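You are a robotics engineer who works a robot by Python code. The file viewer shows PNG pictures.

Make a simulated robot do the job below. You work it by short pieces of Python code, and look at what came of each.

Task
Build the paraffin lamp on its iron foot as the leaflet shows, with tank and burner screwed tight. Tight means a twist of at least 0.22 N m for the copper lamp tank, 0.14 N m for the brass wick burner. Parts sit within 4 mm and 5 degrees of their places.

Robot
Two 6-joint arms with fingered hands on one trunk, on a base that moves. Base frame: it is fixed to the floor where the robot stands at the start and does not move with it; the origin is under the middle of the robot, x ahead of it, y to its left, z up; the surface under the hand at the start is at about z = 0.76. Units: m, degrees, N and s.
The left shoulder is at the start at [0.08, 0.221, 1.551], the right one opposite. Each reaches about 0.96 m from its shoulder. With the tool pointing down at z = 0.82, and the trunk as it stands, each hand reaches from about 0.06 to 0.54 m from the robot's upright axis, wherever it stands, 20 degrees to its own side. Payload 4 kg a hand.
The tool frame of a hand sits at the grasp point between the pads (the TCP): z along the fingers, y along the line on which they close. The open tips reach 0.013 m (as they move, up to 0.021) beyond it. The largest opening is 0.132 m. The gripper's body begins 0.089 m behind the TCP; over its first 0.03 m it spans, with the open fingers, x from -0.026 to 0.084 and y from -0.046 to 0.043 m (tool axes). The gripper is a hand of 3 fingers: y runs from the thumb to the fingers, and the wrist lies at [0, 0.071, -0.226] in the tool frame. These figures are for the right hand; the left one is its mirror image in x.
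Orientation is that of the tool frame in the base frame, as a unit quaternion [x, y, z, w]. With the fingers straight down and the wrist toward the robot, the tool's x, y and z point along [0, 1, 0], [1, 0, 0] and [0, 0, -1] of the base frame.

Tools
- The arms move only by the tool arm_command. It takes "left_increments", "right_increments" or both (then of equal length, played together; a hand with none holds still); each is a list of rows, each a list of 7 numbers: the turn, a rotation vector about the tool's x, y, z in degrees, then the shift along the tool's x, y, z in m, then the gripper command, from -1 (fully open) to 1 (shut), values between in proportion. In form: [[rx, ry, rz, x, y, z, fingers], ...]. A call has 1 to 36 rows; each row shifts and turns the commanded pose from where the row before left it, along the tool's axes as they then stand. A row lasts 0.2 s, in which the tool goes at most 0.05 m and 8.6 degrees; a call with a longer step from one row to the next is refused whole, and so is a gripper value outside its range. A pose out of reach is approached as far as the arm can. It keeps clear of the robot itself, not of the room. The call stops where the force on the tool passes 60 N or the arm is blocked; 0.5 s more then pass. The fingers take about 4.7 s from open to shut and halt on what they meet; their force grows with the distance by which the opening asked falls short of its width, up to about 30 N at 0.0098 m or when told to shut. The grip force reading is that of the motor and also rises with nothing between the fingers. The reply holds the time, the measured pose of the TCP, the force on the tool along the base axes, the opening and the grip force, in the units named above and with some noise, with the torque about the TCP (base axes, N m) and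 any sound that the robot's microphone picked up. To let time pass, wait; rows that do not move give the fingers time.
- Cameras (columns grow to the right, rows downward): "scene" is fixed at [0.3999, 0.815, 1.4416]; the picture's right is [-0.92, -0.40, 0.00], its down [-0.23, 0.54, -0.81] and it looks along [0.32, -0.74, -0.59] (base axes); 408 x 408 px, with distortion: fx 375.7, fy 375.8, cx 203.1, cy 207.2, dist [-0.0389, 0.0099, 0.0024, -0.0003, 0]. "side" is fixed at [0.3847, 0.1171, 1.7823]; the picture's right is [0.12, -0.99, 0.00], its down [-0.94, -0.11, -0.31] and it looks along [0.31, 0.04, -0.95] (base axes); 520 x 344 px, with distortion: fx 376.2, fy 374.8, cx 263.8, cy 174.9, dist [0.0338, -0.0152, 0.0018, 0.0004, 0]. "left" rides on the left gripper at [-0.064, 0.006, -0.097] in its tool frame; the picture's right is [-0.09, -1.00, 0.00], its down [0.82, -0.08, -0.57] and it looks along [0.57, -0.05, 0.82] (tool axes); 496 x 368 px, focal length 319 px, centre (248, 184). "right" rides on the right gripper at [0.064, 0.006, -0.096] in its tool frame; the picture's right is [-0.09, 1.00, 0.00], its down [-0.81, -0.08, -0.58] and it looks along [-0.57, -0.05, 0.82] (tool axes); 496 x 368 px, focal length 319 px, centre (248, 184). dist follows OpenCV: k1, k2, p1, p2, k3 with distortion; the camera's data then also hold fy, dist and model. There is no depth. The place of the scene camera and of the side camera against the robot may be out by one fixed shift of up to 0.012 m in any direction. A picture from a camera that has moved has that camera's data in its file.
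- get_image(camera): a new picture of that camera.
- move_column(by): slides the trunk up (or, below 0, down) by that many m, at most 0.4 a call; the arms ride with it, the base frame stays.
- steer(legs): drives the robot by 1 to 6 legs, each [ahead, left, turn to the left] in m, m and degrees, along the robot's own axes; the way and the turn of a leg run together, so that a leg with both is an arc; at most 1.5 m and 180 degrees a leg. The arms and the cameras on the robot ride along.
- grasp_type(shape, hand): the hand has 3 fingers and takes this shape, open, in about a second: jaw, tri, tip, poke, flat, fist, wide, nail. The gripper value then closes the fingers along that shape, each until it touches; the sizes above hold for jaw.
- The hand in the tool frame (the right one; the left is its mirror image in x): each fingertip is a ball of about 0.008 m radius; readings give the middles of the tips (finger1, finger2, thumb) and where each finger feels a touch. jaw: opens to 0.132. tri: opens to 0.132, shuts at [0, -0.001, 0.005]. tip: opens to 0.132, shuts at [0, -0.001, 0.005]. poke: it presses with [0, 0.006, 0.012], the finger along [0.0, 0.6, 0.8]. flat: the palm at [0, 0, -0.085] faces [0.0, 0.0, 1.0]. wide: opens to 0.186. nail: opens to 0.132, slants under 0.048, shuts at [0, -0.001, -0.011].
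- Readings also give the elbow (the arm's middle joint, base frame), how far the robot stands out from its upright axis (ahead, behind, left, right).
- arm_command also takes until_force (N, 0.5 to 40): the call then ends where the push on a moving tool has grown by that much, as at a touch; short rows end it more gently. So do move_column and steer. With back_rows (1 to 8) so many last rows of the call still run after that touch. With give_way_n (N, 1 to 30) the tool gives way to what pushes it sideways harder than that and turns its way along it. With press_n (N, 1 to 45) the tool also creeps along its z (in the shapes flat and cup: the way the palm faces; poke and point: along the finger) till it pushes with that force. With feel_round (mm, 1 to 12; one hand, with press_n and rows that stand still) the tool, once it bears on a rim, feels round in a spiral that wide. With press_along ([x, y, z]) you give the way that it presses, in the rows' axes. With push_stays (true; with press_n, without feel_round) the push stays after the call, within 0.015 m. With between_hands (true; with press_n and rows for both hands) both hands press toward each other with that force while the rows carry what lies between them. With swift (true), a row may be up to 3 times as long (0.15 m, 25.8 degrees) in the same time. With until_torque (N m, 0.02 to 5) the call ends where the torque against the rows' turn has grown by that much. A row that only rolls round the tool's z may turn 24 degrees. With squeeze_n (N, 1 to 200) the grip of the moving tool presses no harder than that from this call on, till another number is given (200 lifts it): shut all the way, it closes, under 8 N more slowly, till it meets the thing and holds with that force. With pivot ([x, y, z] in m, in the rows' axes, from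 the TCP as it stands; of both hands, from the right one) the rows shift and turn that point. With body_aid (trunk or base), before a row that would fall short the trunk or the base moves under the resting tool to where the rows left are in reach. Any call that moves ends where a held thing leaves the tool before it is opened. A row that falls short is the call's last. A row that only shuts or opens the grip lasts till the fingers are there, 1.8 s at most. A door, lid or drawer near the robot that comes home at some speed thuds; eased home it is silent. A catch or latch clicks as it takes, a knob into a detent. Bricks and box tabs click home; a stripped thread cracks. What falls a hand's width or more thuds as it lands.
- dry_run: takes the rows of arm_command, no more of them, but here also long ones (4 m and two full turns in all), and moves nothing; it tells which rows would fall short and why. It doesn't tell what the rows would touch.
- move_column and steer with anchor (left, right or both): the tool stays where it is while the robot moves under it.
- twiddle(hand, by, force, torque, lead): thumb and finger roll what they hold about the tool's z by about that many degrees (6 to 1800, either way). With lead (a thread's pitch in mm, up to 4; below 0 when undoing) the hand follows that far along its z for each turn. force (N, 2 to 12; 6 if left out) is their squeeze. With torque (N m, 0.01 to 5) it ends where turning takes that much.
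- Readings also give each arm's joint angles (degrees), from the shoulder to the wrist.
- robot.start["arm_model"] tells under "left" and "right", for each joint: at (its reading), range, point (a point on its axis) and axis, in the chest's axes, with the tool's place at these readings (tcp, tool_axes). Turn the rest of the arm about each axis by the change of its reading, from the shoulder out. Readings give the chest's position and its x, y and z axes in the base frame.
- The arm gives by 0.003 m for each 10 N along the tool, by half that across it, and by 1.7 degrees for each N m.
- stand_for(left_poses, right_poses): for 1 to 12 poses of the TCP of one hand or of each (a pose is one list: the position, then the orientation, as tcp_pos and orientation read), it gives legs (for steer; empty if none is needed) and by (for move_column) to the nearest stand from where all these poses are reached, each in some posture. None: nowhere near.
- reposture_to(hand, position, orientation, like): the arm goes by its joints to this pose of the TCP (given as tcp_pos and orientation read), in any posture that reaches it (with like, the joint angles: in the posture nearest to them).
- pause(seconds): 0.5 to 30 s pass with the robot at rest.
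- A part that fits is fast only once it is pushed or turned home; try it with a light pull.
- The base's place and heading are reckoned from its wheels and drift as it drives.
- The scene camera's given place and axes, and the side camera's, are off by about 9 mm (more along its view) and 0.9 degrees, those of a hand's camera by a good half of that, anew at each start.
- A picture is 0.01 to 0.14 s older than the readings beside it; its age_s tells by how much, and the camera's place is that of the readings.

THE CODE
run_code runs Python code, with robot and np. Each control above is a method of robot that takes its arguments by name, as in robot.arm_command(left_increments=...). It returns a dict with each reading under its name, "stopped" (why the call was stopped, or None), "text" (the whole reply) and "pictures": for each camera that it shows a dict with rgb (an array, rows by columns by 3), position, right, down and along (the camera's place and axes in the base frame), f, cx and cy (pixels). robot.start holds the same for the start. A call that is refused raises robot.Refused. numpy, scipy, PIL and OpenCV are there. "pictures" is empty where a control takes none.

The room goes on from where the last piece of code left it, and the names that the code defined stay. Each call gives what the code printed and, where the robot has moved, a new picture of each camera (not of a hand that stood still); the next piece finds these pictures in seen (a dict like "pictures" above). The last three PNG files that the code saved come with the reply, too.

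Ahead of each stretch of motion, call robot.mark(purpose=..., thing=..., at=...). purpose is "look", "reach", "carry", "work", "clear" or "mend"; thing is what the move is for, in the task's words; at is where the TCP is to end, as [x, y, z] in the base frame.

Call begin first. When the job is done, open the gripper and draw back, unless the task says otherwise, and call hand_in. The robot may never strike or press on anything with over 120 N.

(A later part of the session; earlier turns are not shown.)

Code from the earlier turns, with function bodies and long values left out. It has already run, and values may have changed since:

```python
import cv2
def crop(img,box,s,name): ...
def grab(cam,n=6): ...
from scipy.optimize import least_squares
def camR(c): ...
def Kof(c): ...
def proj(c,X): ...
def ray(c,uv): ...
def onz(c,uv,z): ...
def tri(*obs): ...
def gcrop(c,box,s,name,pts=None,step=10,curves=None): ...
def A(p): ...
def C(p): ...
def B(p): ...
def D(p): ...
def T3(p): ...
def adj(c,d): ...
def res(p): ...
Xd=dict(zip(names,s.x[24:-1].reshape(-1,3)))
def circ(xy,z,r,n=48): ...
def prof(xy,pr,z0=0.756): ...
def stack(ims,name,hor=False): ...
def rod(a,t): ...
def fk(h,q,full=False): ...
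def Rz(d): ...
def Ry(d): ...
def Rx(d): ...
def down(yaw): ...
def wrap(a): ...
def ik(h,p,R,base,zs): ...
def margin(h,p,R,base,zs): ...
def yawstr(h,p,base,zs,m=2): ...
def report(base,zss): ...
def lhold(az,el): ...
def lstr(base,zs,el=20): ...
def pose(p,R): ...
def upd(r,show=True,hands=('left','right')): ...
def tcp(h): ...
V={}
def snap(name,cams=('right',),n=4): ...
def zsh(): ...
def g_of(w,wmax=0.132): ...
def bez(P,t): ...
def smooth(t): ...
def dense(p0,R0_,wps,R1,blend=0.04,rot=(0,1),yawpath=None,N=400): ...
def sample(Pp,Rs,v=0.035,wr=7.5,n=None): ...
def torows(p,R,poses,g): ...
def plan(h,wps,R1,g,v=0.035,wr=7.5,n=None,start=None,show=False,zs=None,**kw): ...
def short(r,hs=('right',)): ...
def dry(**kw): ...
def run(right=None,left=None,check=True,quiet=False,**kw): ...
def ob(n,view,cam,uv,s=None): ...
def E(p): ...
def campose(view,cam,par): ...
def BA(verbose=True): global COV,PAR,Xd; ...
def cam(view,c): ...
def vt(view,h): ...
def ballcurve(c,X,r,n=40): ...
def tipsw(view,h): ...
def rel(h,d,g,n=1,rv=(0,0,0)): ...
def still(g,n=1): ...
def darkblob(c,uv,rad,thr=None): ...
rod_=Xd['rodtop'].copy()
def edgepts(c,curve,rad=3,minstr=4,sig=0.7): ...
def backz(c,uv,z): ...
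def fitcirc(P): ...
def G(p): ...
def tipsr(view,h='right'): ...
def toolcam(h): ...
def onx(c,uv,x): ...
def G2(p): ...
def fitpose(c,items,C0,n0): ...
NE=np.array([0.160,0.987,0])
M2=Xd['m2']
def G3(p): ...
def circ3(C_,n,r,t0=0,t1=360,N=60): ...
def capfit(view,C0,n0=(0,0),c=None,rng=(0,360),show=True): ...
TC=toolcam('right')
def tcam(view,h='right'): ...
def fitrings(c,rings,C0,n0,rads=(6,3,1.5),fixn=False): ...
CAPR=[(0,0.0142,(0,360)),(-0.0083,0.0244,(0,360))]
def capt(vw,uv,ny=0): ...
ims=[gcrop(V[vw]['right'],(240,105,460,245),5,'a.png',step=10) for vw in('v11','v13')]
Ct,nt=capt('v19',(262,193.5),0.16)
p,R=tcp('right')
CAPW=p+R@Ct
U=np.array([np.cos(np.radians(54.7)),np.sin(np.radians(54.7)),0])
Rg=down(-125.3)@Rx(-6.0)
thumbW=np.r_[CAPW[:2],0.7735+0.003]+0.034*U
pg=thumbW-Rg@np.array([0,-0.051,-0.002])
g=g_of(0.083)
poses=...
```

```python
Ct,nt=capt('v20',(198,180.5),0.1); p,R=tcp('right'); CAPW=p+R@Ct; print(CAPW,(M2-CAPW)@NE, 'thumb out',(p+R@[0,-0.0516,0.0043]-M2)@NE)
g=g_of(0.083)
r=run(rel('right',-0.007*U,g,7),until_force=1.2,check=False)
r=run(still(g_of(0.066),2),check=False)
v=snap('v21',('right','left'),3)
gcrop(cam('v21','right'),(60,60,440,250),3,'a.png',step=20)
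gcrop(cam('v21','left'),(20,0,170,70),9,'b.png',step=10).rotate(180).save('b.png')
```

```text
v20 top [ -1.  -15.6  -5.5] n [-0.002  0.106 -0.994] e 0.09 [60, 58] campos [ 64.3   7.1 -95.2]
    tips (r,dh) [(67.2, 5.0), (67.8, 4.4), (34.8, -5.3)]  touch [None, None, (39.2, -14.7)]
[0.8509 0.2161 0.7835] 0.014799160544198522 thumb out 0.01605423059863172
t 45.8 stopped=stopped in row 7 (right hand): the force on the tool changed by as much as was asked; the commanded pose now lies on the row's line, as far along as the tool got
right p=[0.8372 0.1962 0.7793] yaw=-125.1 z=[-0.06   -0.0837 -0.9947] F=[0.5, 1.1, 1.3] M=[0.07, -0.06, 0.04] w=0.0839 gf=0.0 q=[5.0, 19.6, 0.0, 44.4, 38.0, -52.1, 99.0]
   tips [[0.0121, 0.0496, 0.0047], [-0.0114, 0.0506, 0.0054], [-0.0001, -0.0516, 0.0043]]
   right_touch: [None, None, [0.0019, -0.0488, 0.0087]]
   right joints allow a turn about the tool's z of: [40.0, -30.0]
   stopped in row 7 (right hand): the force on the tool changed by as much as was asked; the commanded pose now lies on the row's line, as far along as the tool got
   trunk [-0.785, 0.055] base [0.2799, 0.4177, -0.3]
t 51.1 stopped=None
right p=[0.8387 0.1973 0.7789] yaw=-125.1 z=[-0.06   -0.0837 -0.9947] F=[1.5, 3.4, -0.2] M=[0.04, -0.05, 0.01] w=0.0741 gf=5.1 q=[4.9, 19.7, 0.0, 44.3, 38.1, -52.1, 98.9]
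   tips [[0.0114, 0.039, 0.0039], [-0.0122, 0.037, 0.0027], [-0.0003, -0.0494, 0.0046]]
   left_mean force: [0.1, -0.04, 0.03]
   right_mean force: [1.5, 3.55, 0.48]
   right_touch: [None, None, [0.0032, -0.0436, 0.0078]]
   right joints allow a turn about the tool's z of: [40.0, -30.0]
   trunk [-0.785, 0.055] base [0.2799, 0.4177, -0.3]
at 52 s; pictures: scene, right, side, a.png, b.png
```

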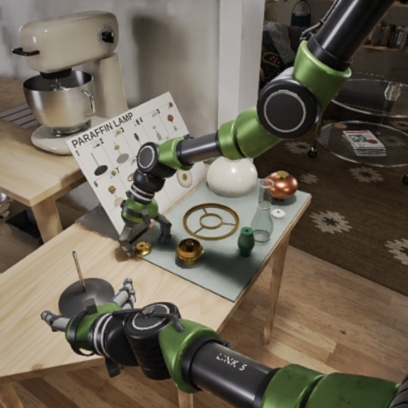

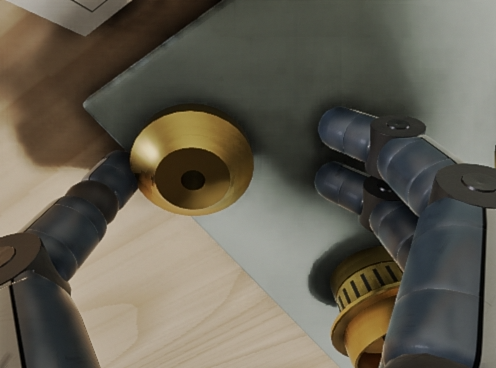

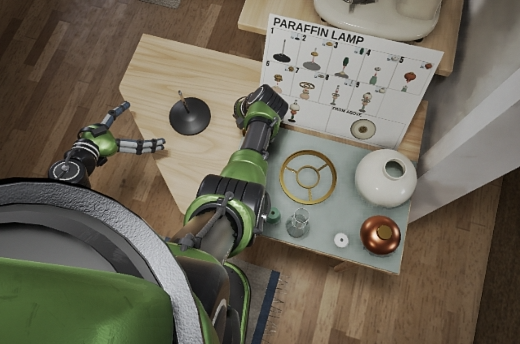

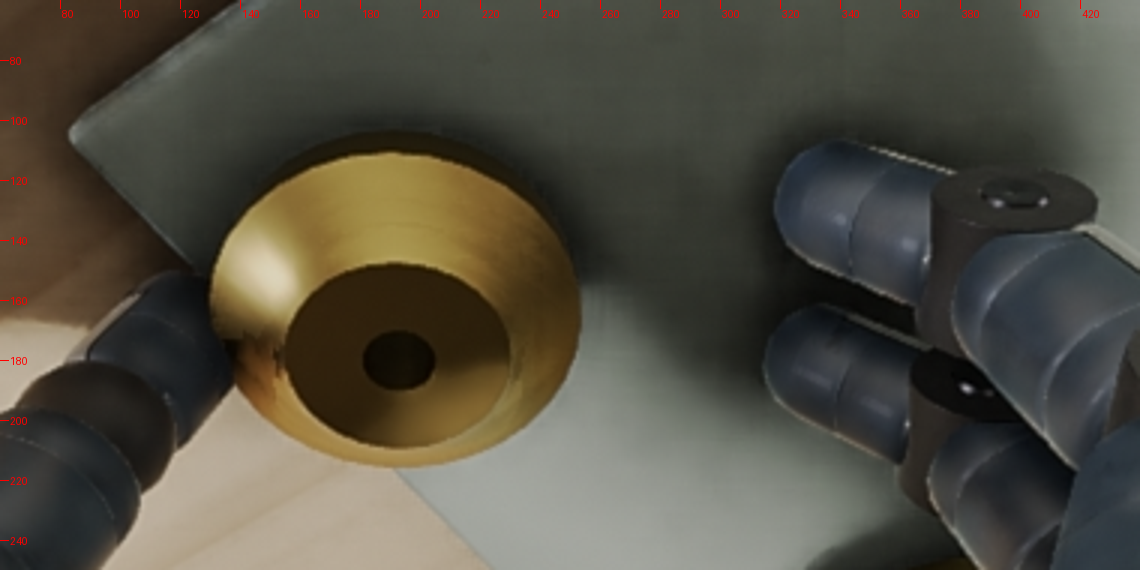

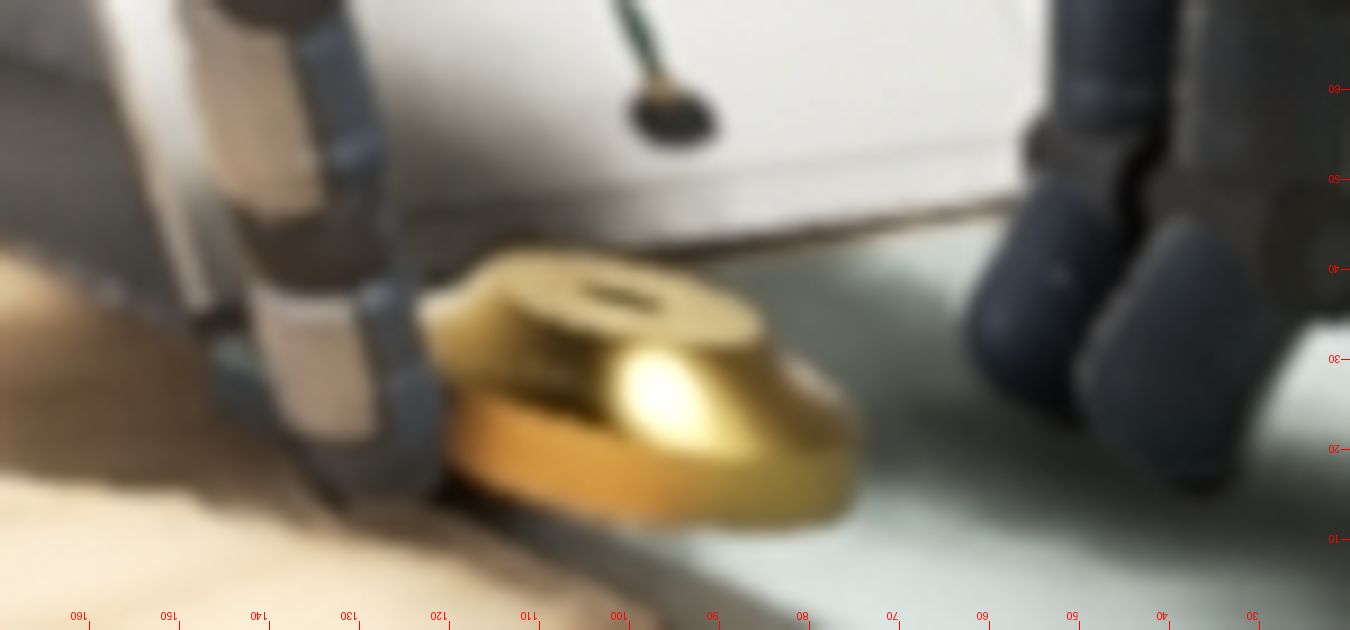

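```python
Ct,nt=capt('v21',(193,180),0.1)
r=run(still(g_of(0.020),1),check=False)
v=snap('v22',('right','left'),3)
gcrop(cam('v22','right'),(60,60,440,250),3,'a.png',step=20)
gcrop(cam('v22','left'),(20,0,170,70),9,'b.png',step=10).rotate(180).save('b.png')
```

```text
v21 top [ -0.5 -17.5  -5.6] n [ 0.     0.105 -0.994] e 0.08 [58, 58] campos [ 64.3   6.4 -97.2]
    tips (r,dh) [(58.4, 4.8), (56.3, 5.8), (30.6, -5.2)]  touch [None, None, (24.8, -7.7)]
t 59.0 stopped=None
right p=[0.8387 0.1973 0.7789] yaw=-125.1 z=[-0.0606 -0.0856 -0.9945] F=[1.2, 5.1, 0.3] M=[0.04, -0.03, 0.03] w=0.0739 gf=4.7 q=[4.9, 19.7, 0.0, 44.3, 38.1, -52.0, 98.9]
   tips [[0.0117, 0.0384, 0.0044], [-0.0112, 0.0374, 0.0033], [-0.0003, -0.0494, 0.0046]]
   left_mean force: [0.07, 0.12, -0.06]
   right_mean force: [1.98, 3.92, -0.16]
   right_touch: [None, None, [0.0029, -0.0426, 0.0072]]
   right joints allow a turn about the tool's z of: [40.0, -30.0]
   trunk [-0.785, 0.055] base [0.2799, 0.4177, -0.3]
at 60 s; pictures: scene, side, a.png, b.png
```

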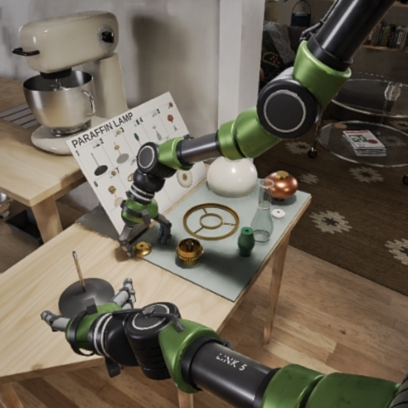

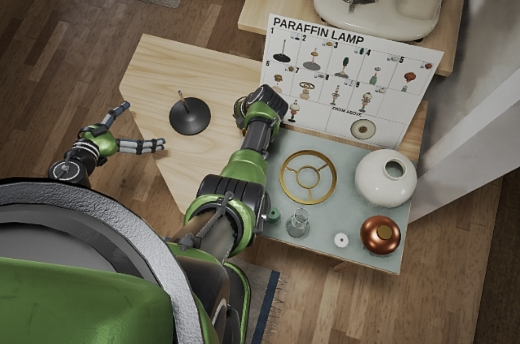

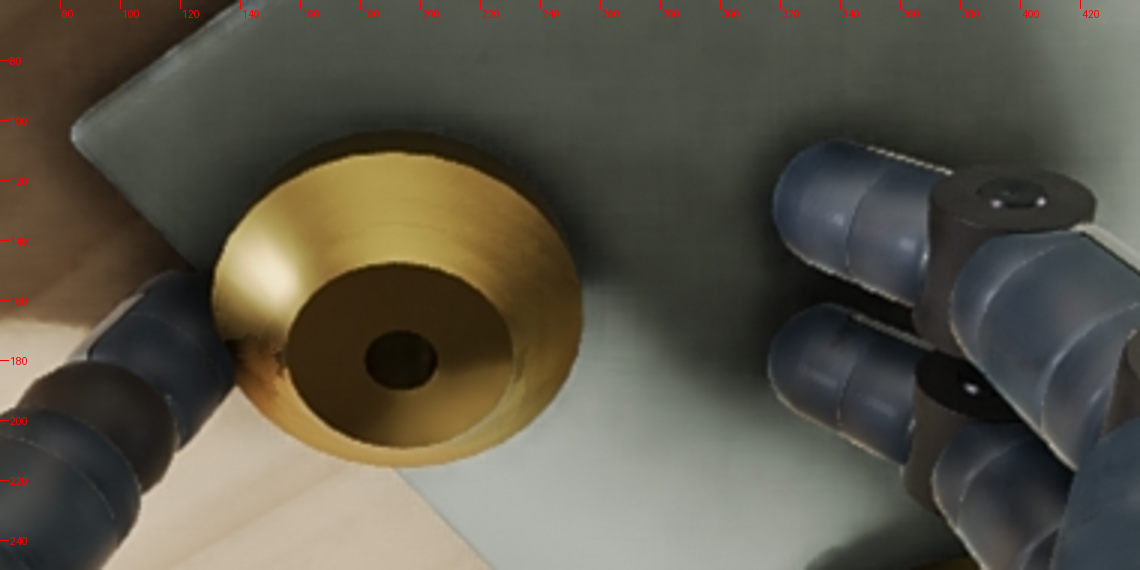

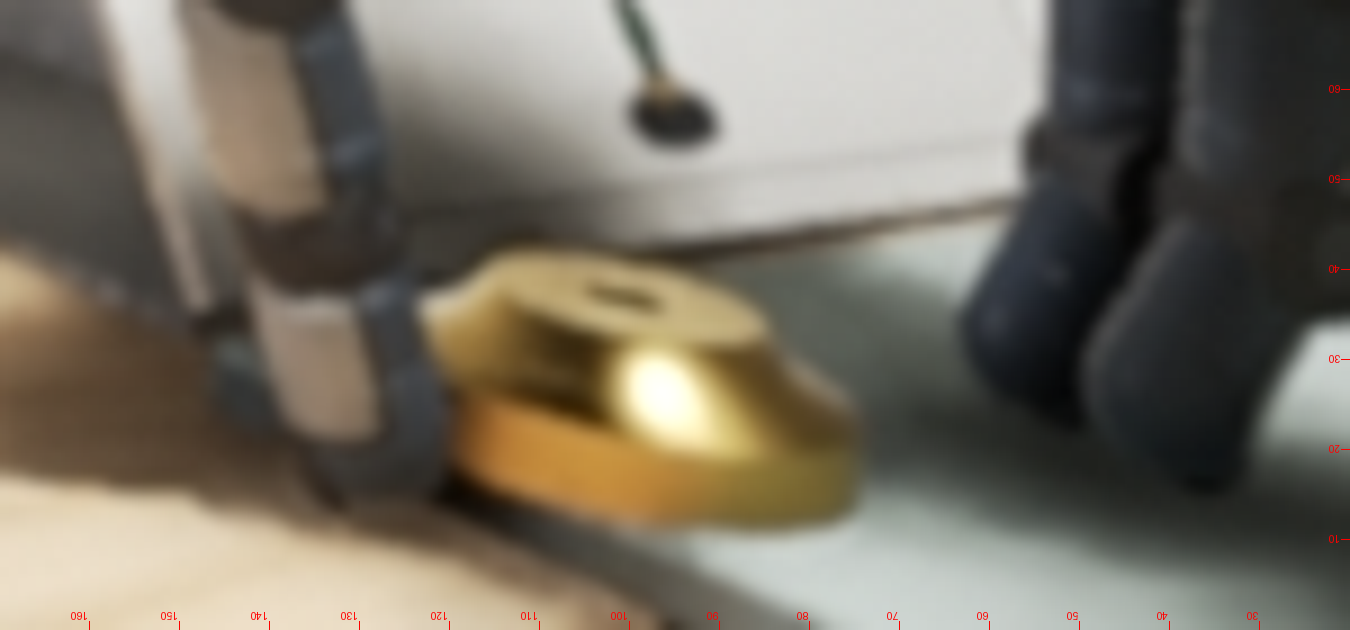

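```python
Ct,nt=capt('v22',(194,180),0.1); p,R=tcp('right'); CAPW=p+R@Ct
TH=p+R@np.array([0,-0.0494,0.0046]); print(CAPW,TH)
Rg=down(-125.1)@Rx(-2.7); g=g_of(0.0485)
pg=TH+0.003*U+[0,0,0.0028+0.002]-Rg@np.array([0,-0.0335,-0.011]); print(pg)
poses=[(p+(pg-p)*np.array([a,a,0]),R@Rx(3.3*a)) for a in(0.2,0.5,0.8,1)]
r=run(torows(p,R,poses,g)+still(g,1),check=False)
p,R=tcp('right')
r=run(rel('right',(0,0,(pg-p)[2]),g,3),check=False)
v=snap('v23',('right','left'),3)
gcrop(cam('v23','right'),(100,80,400,250),4,'a.png',step=20)
gcrop(cam('v23','left'),(20,0,170,70),9,'b.png',step=10).rotate(180).save('b.png')
```

```text
v22 top [ -0.5 -17.2  -5.6] n [-0.001  0.107 -0.994] e 0.09 [59, 58] campos [ 64.4   6.5 -97.2]
    tips (r,dh) [(57.7, 4.2), (56.3, 5.2), (30.9, -5.3)]  touch [None, None, (24.1, -7.2)]
[0.8485 0.2121 0.7827] [0.8667 0.2371 0.7691]
[0.8489 0.2118 0.7645]
t 63.4 stopped=None
right p=[0.8464 0.2102 0.7807] yaw=-125.1 z=[-0.0259 -0.0422 -0.9988] F=[-0.8, 0.5, -0.3] M=[-0.02, -0.02, 0.01] w=0.0518 gf=4.3 q=[4.4, 20.1, 0.0, 43.0, 42.4, -50.5, 96.1]
   tips [[0.0123, 0.0327, -0.0074], [-0.0119, 0.0314, -0.01], [0.0004, -0.0346, -0.009]]
   right joints allow a turn about the tool's z of: [40.0, -30.0]
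   trunk [-0.785, 0.055] base [0.2799, 0.4177, -0.3]
t 64.7 stopped=None
right p=[0.8472 0.2103 0.7648] yaw=-125.1 z=[-0.0259 -0.0422 -0.9988] F=[-0.8, -0.6, 2.3] M=[0.0, 0.02, -0.01] w=0.0488 gf=0.1 q=[4.4, 23.2, 0.0, 35.0, 45.4, -47.0, 91.5]
   tips [[0.0119, 0.0317, -0.0102], [-0.0124, 0.0314, -0.0113], [0.0, -0.0328, -0.0104]]
   right_touch: [[0.0078, 0.0287, -0.0026], [-0.0125, 0.0279, -0.0015], None]
   right joints allow a turn about the tool's z of: [40.0, -20.0]
   trunk [-0.785, 0.055] base [0.2799, 0.4177, -0.3]
at 65 s; pictures: scene, right, side, a.png, b.png
```

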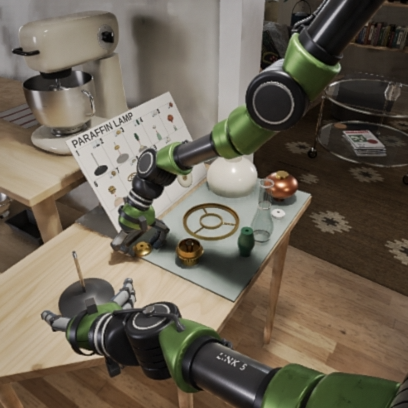

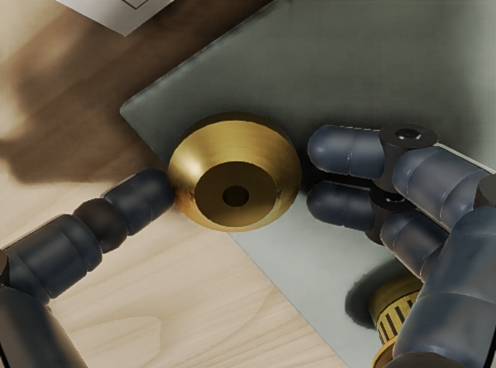

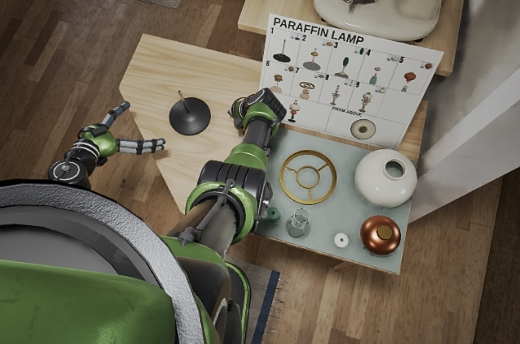

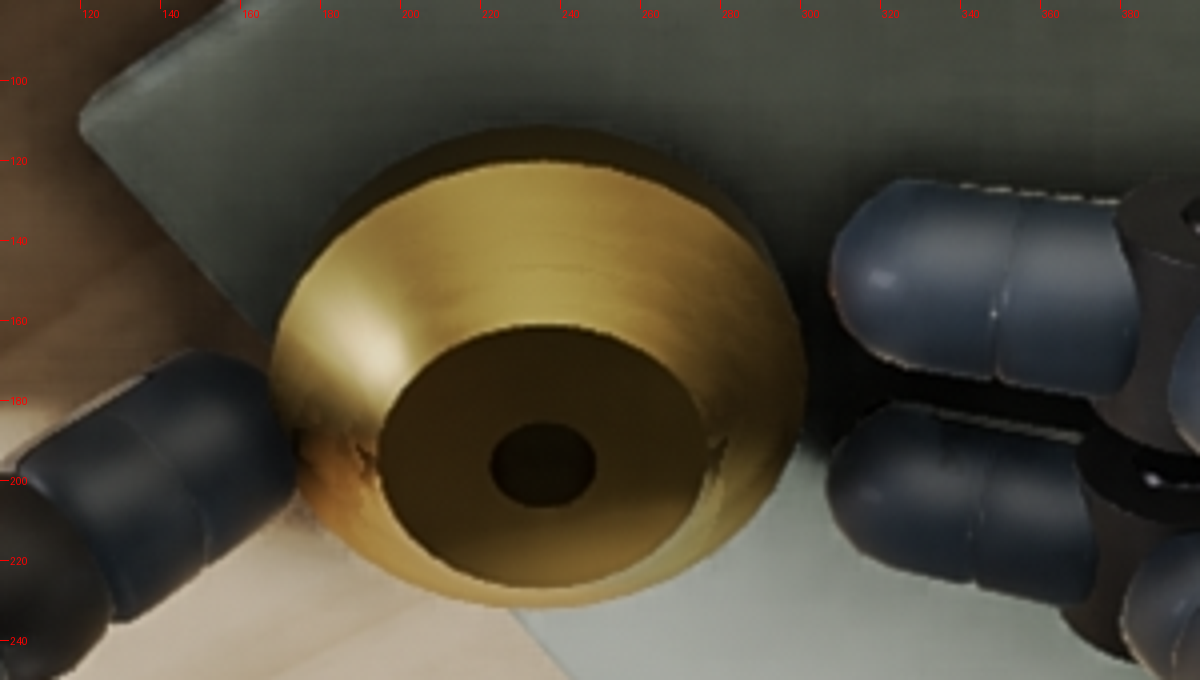

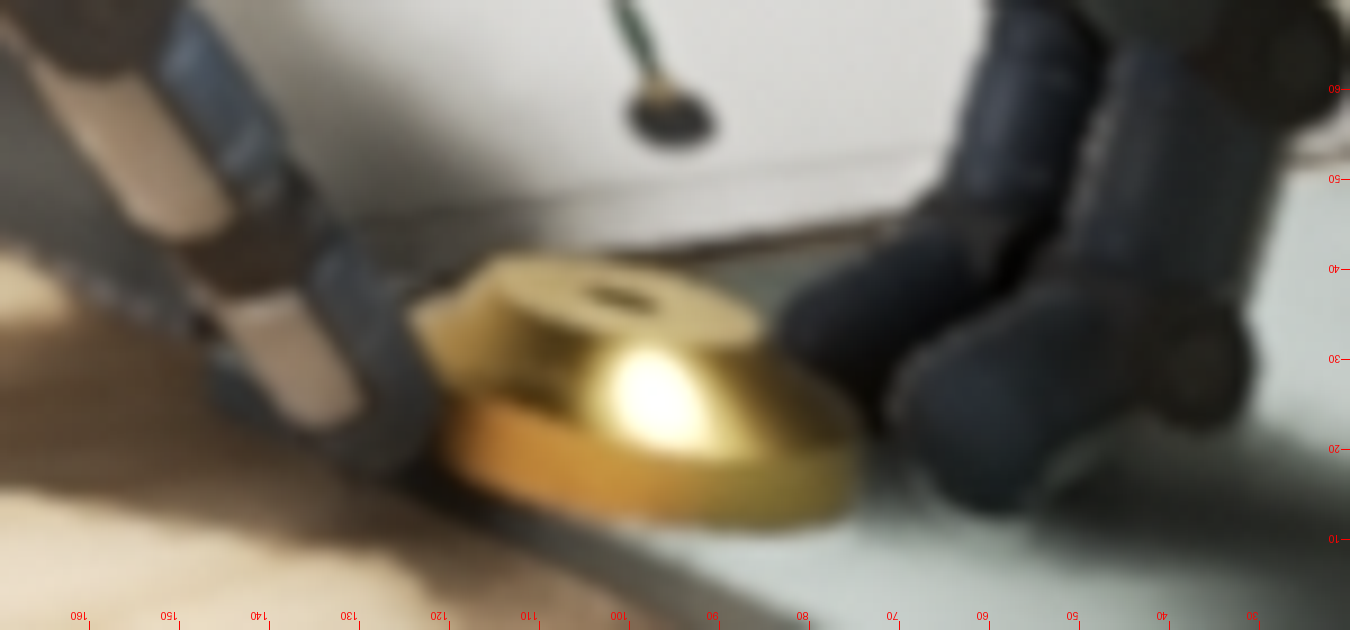

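```python
Ct,nt=capt('v23',(236,196),0.05)
g=g_of(0.0485)
r=run([[-0.8,0,0,0,-0.002,0.0005,g]]+still(g,2)+still(1,2),press_n=6,squeeze_n=4.5,check=False)
v=snap('v24',('right','left'),3)
Ct,nt=capt('v24',darkblob(v['right'],(243,198),13)[0],0.06)
gcrop(cam('v24','right'),(100,80,400,250),4,'a.png',step=20)
gcrop(cam('v24','left'),(20,0,170,70),9,'b.png',step=10).rotate(180).save('b.png')
```

```text
v23 top [ -0.   -0.7 -18.5] n [ 0.003  0.051 -0.999] e 0.08 [58, 57] campos [ 63.7   7.2 -96.1]
    tips (r,dh) [(34.9, 1.7), (34.7, 2.7), (31.6, -1.5)]  touch [(31.2, -6.1), (31.9, -7.3), None]
t 66.3 stopped=None
right p=[0.8486 0.2124 0.7628] yaw=-125.1 z=[-0.0326 -0.0568 -0.9979] F=[-0.8, -0.8, 5.4] M=[-0.09, 0.1, 0.06] w=0.0411 gf=4.4 q=[3.8, 24.3, 0.0, 33.1, 44.6, -45.9, 92.1]
   tips [[0.0116, 0.0293, -0.0112], [-0.0116, 0.0284, -0.0109], [-0.0001, -0.029, -0.0122]]
   left_mean force: [-0.18, -0.1, -0.05]
   right_mean force: [-1.37, -1.21, 5.14]
   right_touch: [[0.0095, 0.0236, -0.0061], [-0.0119, 0.0238, -0.0058], [0.0012, -0.0219, -0.011]]
   right joints allow a turn about the tool's z of: [40.0, -10.0]
   trunk [-0.785, 0.055] base [0.2799, 0.4177, -0.3]
v24 top [ -0.4   2.1 -19.9] n [ 0.008  0.073 -0.997] e 0.08 [58, 51] campos [ 64.9   7.4 -96.7]
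    tips (r,dh) [(30.2, 1.7), (29.1, 1.1), (30.5, -1.7)]  touch [(24.5, -3.9), (25.4, -4.3), (23.4, -2.3)]
at 66 s; pictures: scene, right, side, a.png, b.png
```

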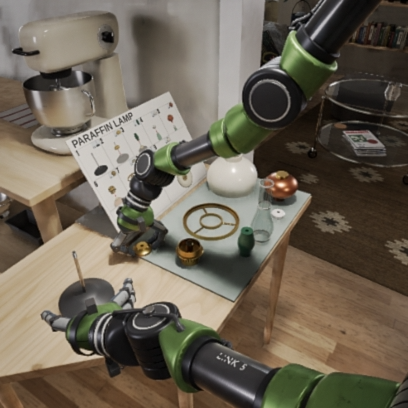

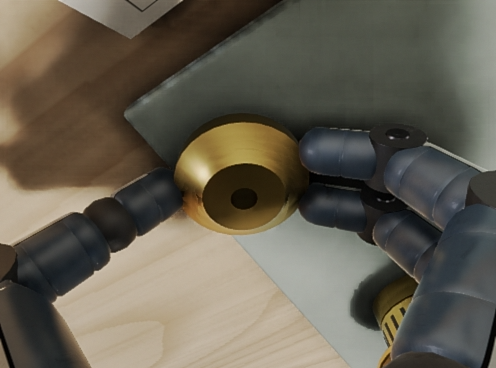

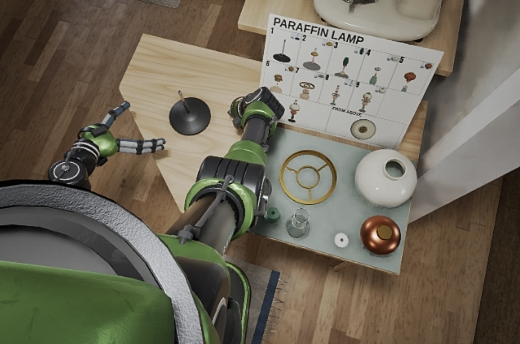

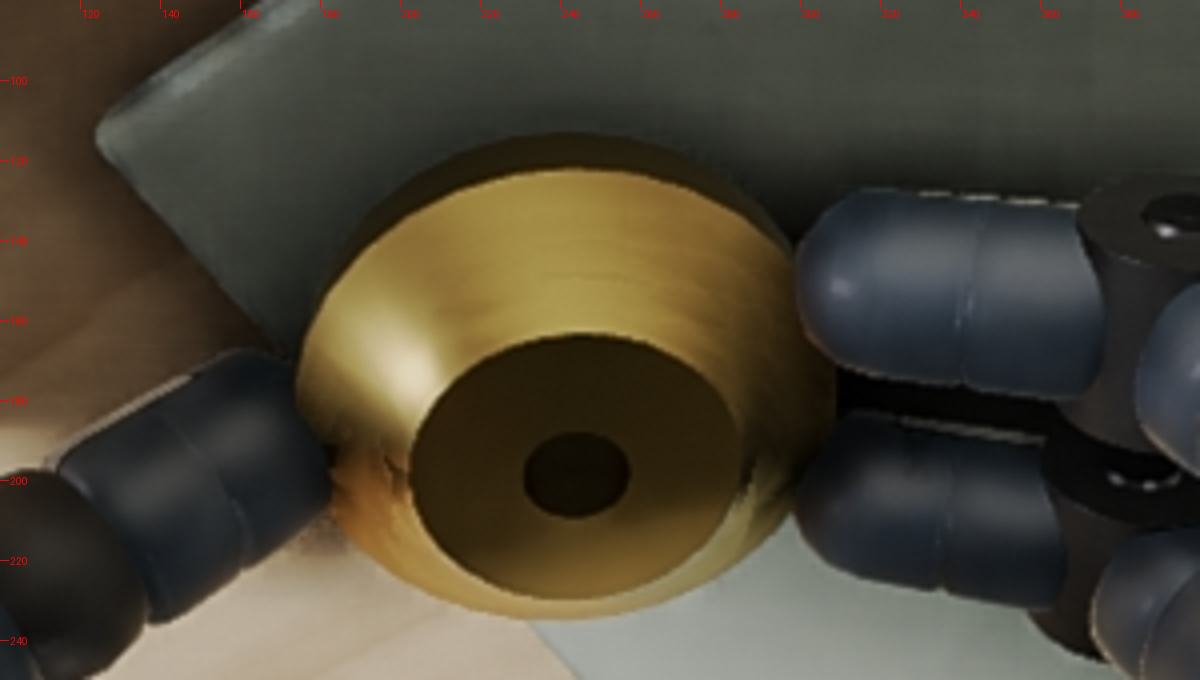

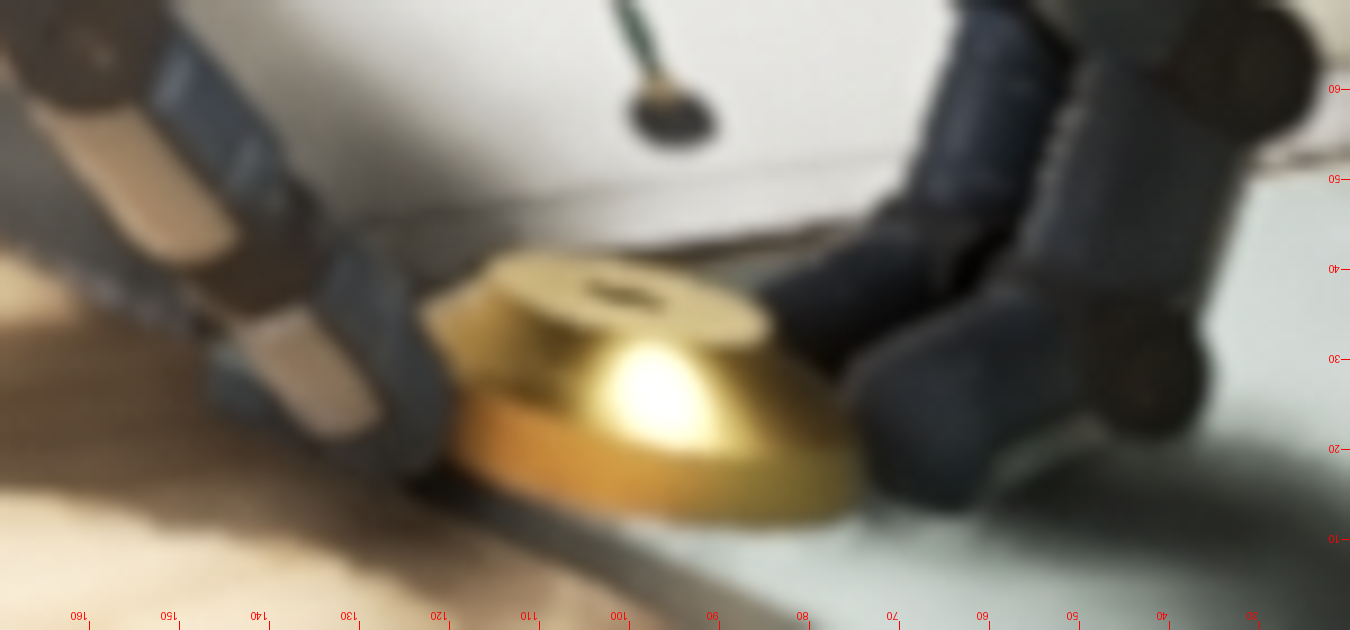

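```python
robot.mark(purpose='carry',thing='brass stem bead',at=[rod_[0],rod_[1],0.83])
rows=sum([rel('right',(0,0,dz),1) for dz in(0.0015,0.0015,0.002,0.003,0.003)],[])
r=run(rows,check=False)
v=snap('v25',('right','left'),3)
Ct,nt=capt('v25',darkblob(v['right'],(243,196),13)[0],0.06)
gcrop(cam('v25','right'),(100,80,400,250),4,'a.png',step=20)
gcrop(cam('v25','left'),(20,0,170,70),9,'b.png',step=10).rotate(180).save('b.png')
```

```text
t 67.7 stopped=None
right p=[0.8493 0.2135 0.772 ] yaw=-125.1 z=[-0.0314 -0.053  -0.9981] F=[0.7, -0.2, 0.0] M=[0.0, -0.01, 0.05] w=0.0403 gf=4.7 q=[3.8, 21.9, 0.0, 38.9, 42.7, -48.4, 95.0]
   tips [[0.0116, 0.0293, -0.0112], [-0.012, 0.0279, -0.0107], [-0.0001, -0.029, -0.0122]]
   right_touch: [[0.0112, 0.021, -0.0093], [-0.0065, 0.0228, -0.0109], [0.0002, -0.0204, -0.0112]]
   right joints allow a turn about the tool's z of: [40.0, -20.0]
   trunk [-0.785, 0.055] base [0.2799, 0.4177, -0.3]
v25 top [ -0.3   2.5 -19.5] n [ 0.007  0.091 -0.996] e 0.08 [59, 51] campos [ 65.1   8.6 -96.3]
    tips (r,dh) [(29.9, 2.6), (28.6, 1.8), (30.7, -1.8)]  touch [(22.6, -0.1), (21.9, 1.5), (22.0, -2.0)]
at 68 s; pictures: scene, right, side, a.png, b.png
```

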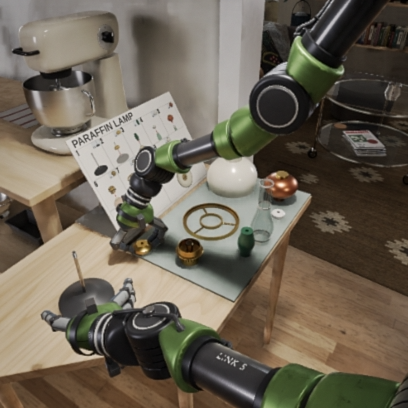

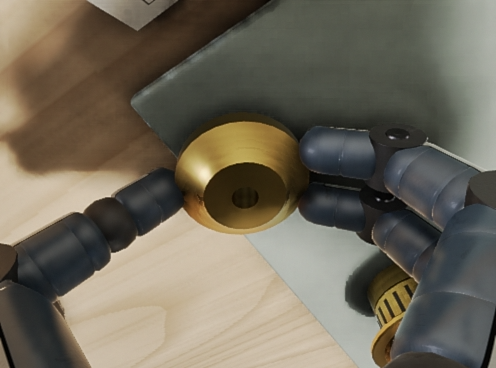

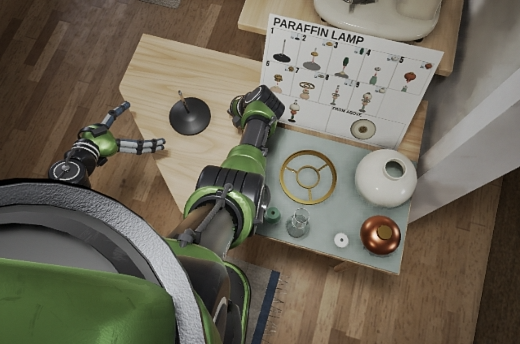

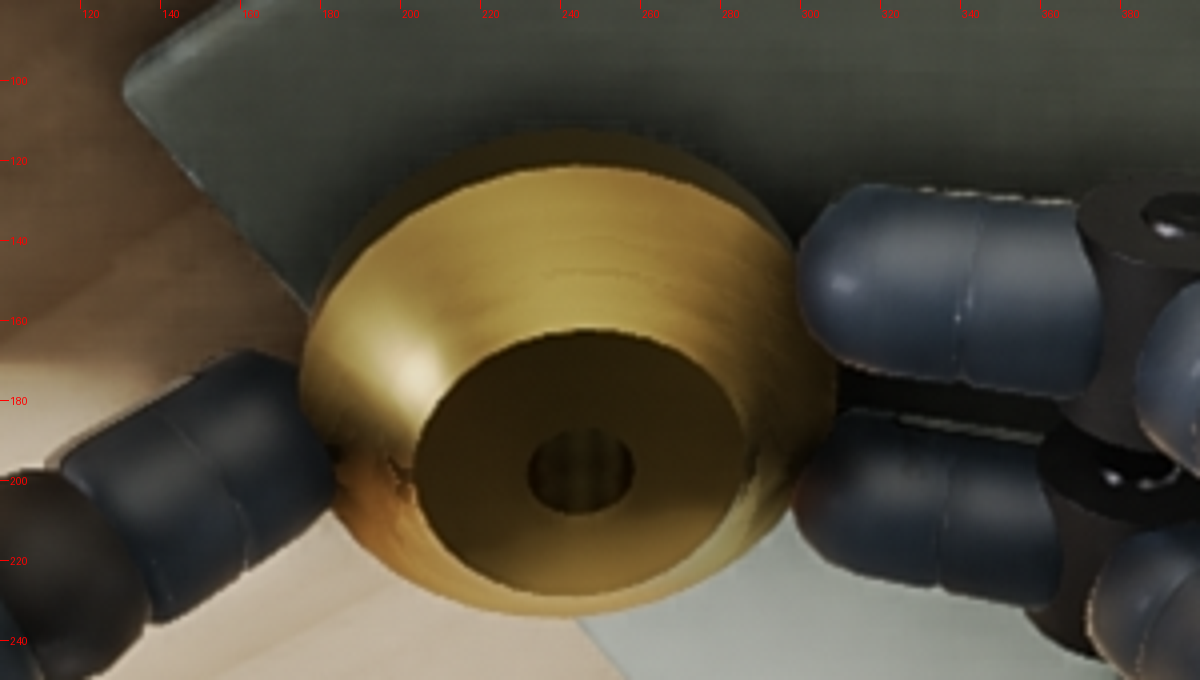

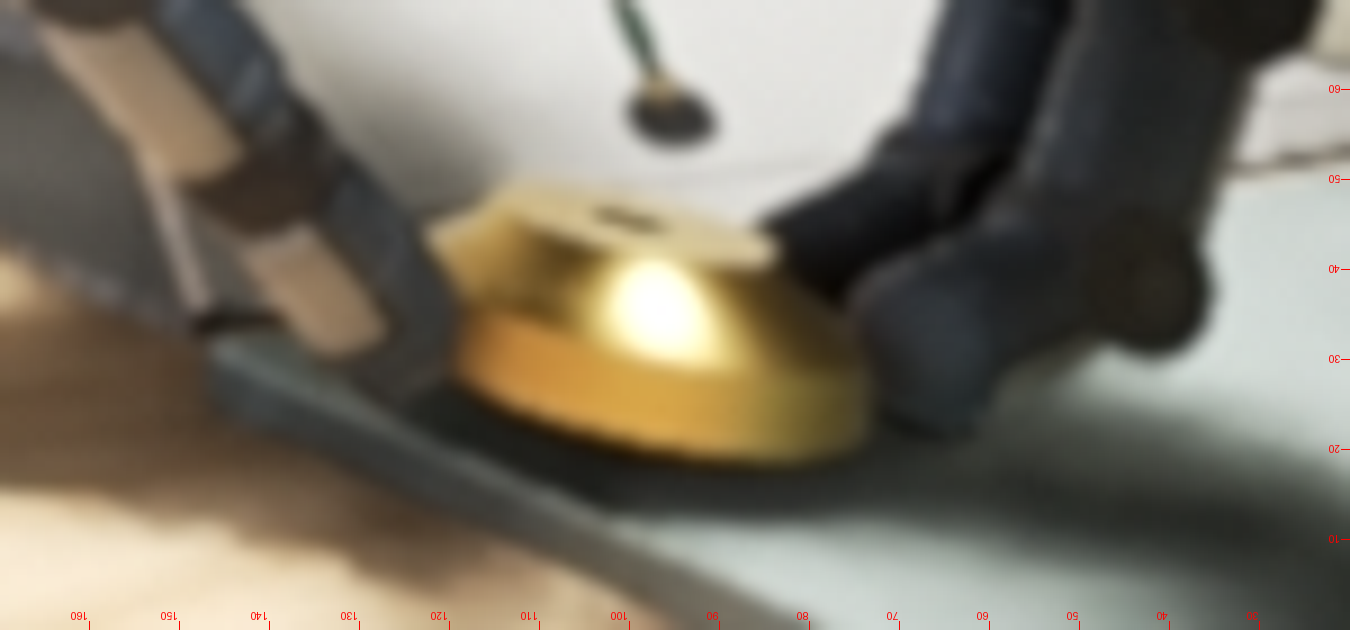

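```python
p,R=tcp('right')
rr=plan('right',[p+[0.009,0.05,0.006]],R,1,v=0.008)
r=run(rr)
v=snap('v26',('right','left'),3)
Ct,nt=capt('v26',(245,197.5),0.09)
```

```text
t 70.0 stopped=None
right p=[0.8577 0.2606 0.7786] yaw=-125.1 z=[-0.032  -0.0549 -0.998 ] F=[0.3, -0.3, -0.6] M=[0.03, 0.03, -0.01] w=0.0403 gf=4.9 q=[-2.2, 22.9, 0.0, 38.8, 41.4, -45.5, 101.2]
   tips [[0.0116, 0.0293, -0.0112], [-0.012, 0.0279, -0.0107], [-0.0001, -0.029, -0.0122]]
   right_touch: [[0.0109, 0.022, -0.0112], [-0.0077, 0.0232, -0.0103], [0.0004, -0.0214, -0.012]]
   right joints allow a turn about the tool's z of: [40.0, -20.0]
   trunk [-0.785, 0.055] base [0.2799, 0.4177, -0.3]
v26 top [ -0.4   2.3 -19.4] n [ 0.002  0.091 -0.996] e 0.02 [57, 49] campos [ 64.2   6.3 -96.7]
    tips (r,dh) [(30.1, 2.6), (28.8, 1.9), (30.5, -1.7)]  touch [(23.3, 1.9), (22.9, 1.1), (22.9, -1.2)]
at 70 s; pictures: scene, right, side
```

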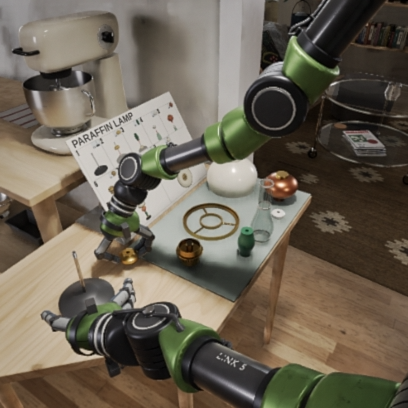

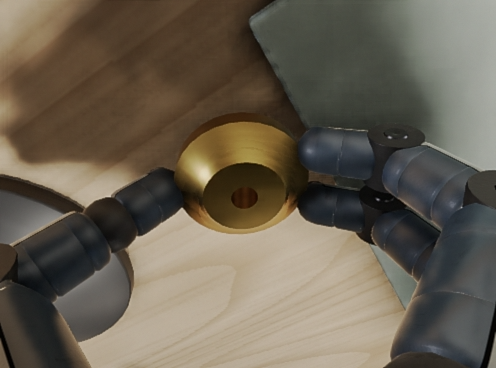

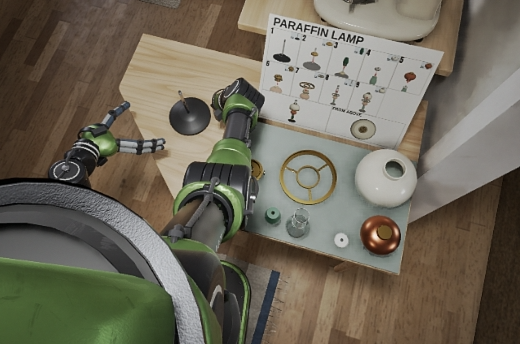

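```python
def levelR(yaw,nt):
    # tool orientation that makes the held axis nt (tool frame) vertical
    a=np.cross(nt,[0,0,-1.]); s=np.linalg.norm(a)
    return down(yaw)@(rod(a,np.arcsin(s)) if s>1e-6 else np.eye(3))
Rg=levelR(-125,nt); print(Rg@nt)
Bt=Ct-0.016*nt
pg=rod_+[0,0,0.062]-Rg@Bt; p,R=tcp('right'); print(pg)
rr=plan('right',[(0.866,0.30,0.955),pg],Rg,1,v=0.022,blend=0.09)
r=run(rr)
v=snap('v27',('right','left'),3)
Ct,nt=capt('v27',(245,197.5),0.09)
gcrop(cam('v27','right'),(140,0,360,240),4,'a.png',step=10,pts=[Xd['rodtop'],Xd['rodbase']])
gcrop(cam('v27','left'),(180,150,330,300),7,'b.png',step=10,pts=[Xd['rodtop'],tcp('right')[0]]).rotate(180).save('b.png')
```

```text
[-0. -0.  1.]
[0.8842 0.3982 0.9675]
t 74.1 stopped=None
right p=[0.8848 0.3983 0.9679] yaw=-125.1 z=[-0.05   -0.0722 -0.9961] F=[0.1, -0.7, -0.8] M=[0.01, 0.01, 0.03] w=0.0403 gf=4.7 q=[-18.0, 21.7, 0.0, 74.4, 21.9, -68.3, 139.6]
   tips [[0.0116, 0.0293, -0.0112], [-0.012, 0.0279, -0.0107], [-0.0001, -0.029, -0.0122]]
   right_touch: [[0.0111, 0.0214, -0.0101], [-0.0071, 0.023, -0.0104], [0.0008, -0.0205, -0.0122]]
   right joints allow a turn about the tool's z of: [20.0, -110.0]
   trunk [-0.785, 0.055] base [0.2799, 0.4177, -0.3]
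v27 top [ -0.6   2.2 -19.2] n [ 0.003  0.093 -0.996] e 0.07 [55, 51] campos [ 63.2   7.2 -96.3]
    tips (r,dh) [(30.3, 2.9), (28.7, 2.2), (30.4, -1.6)]  touch [(23.1, 1.0), (22.5, 1.4), (22.0, -0.8)]
at 74 s; pictures: scene, right, side, a.png, b.png
```

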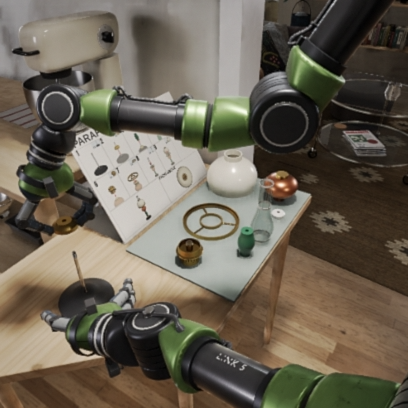

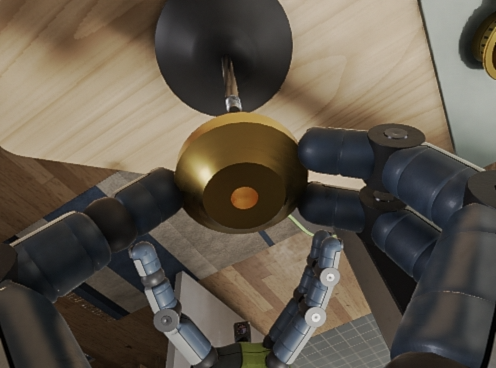

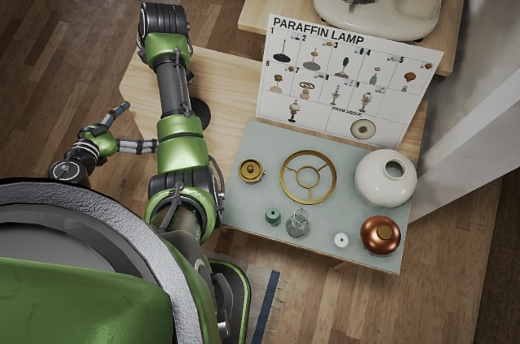

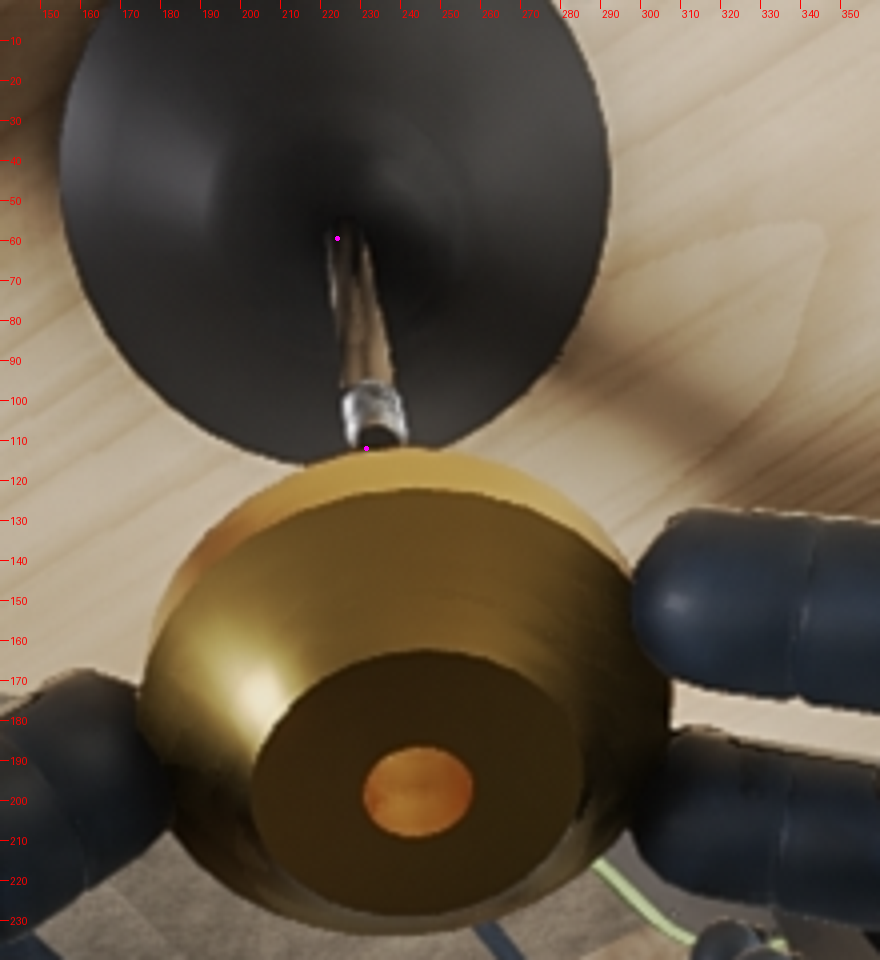

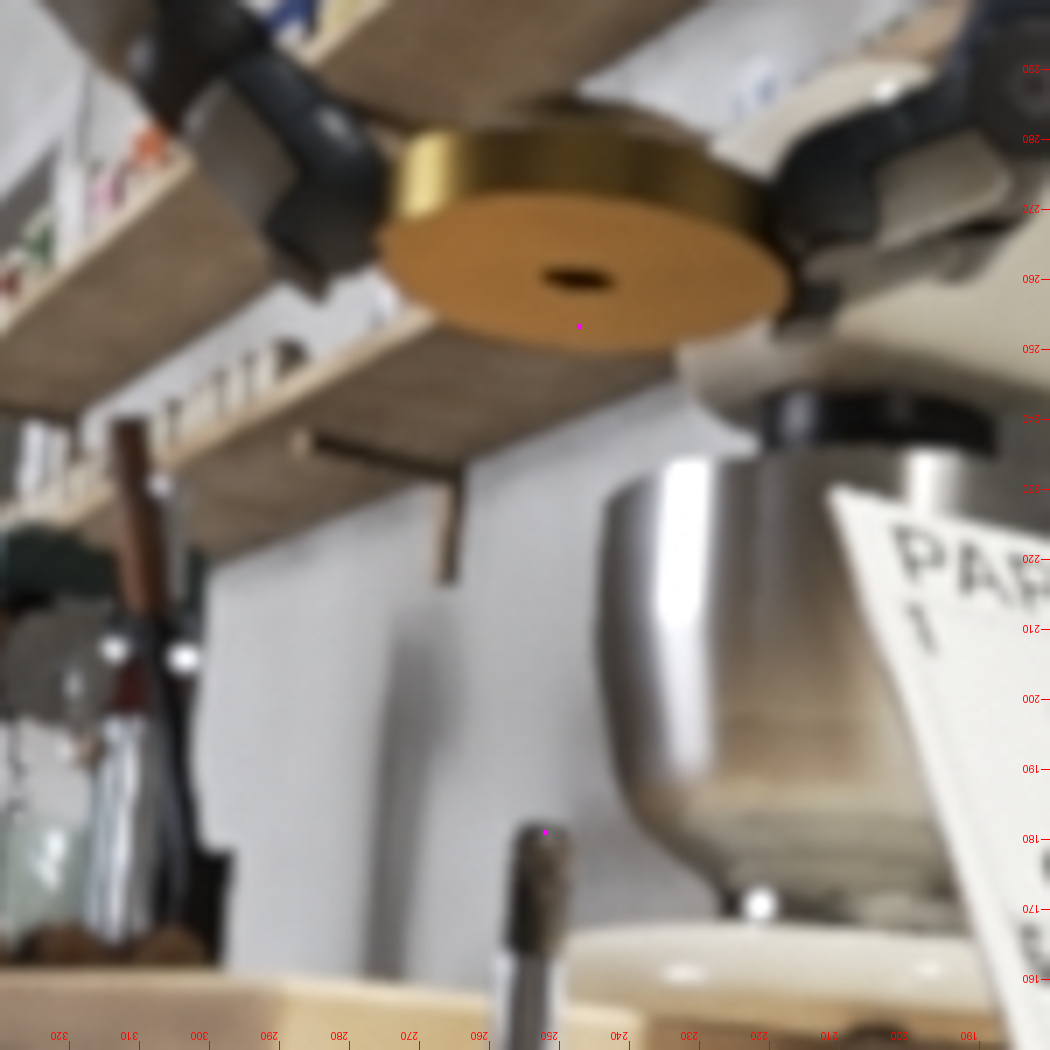

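```python
def wcam(view,h):
    c=tcam(view,h); p,R=vt(view,h); c['position']=p+R@c['position']
    for k in('right','down','along'): c[k]=R@c[k]
    return c
def relsolve(view,Bt,uvB_l,uvT_l,uvT_r):
    p,R=vt(view,'right'); Bw=p+R@Bt; cl=wcam(view,'left'); cr=wcam(view,'right')
    o,v_=ray(cl,uvB_l); cl['position']=cl['position']+(Bw-(o+v_*((Bw-o)@v_)))
    X,e=tri((cl,uvT_l),(cr,uvT_r)); print('target',X,'offset mm',np.round((X-Bw)*1000,2),e); return X-Bw,X
Bt=Ct-0.016*nt
d,X=relsolve('v27',Bt,(247.4,260.1),(252.4,182.3),(234.3,111.3))
rows=sum([rel('right',np.r_[d[:2]*a,(d[2]+0.005)*b],1) for a,b in((0.2,0.12),(0.3,0.24),(0.3,0.28),(0.2,0.2),(0,0.11),(0,0.05))],[])
r=run(rows)
v=snap('v28',('right','left'),3)
Ct,nt=capt('v28',(245,197.5),0.09)
def lcrop(view,box,s,name,**kw):
    im=gcrop(wcam(view,'left'),box,s,name,**kw).rotate(180); im.save(name); return im
lcrop('v28',(210,150,300,215),12,'b.png',step=10)
```

```text
target [0.8835 0.397  0.9086] offset mm [ -0.53  -1.25 -62.63] [array([0.2, 0. ]), array([ 0.2, -0. ])]
t 75.7 stopped=None
right p=[0.8838 0.3965 0.9104] yaw=-125.1 z=[-0.0526 -0.0735 -0.9959] F=[-0.1, 0.0, -1.0] M=[0.02, 0.02, 0.01] w=0.04 gf=4.5 q=[-17.8, 22.7, 0.0, 63.1, 23.9, -59.2, 135.1]
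   tips [[0.012, 0.0279, -0.0116], [-0.0123, 0.027, -0.0112], [-0.0003, -0.029, -0.0112]]
   right_touch: [[0.0111, 0.0207, -0.012], [-0.0066, 0.0221, -0.01], [0.001, -0.0225, -0.0106]]
   right joints allow a turn about the tool's z of: [20.0, -70.0]
   trunk [-0.785, 0.055] base [0.2799, 0.4177, -0.3]
v28 top [ -0.8   0.9 -19.2] n [-0.031  0.058 -0.998] e 0.07 [57, 50] campos [ 64.9   6.3 -95.7]
    tips (r,dh) [(30.1, 1.8), (28.9, 2.2), (29.4, -1.5)]  touch [(23.3, 1.9), (22.5, 0.5), (23.0, -1.7)]
at 76 s; pictures: scene, right, side, b.png
```

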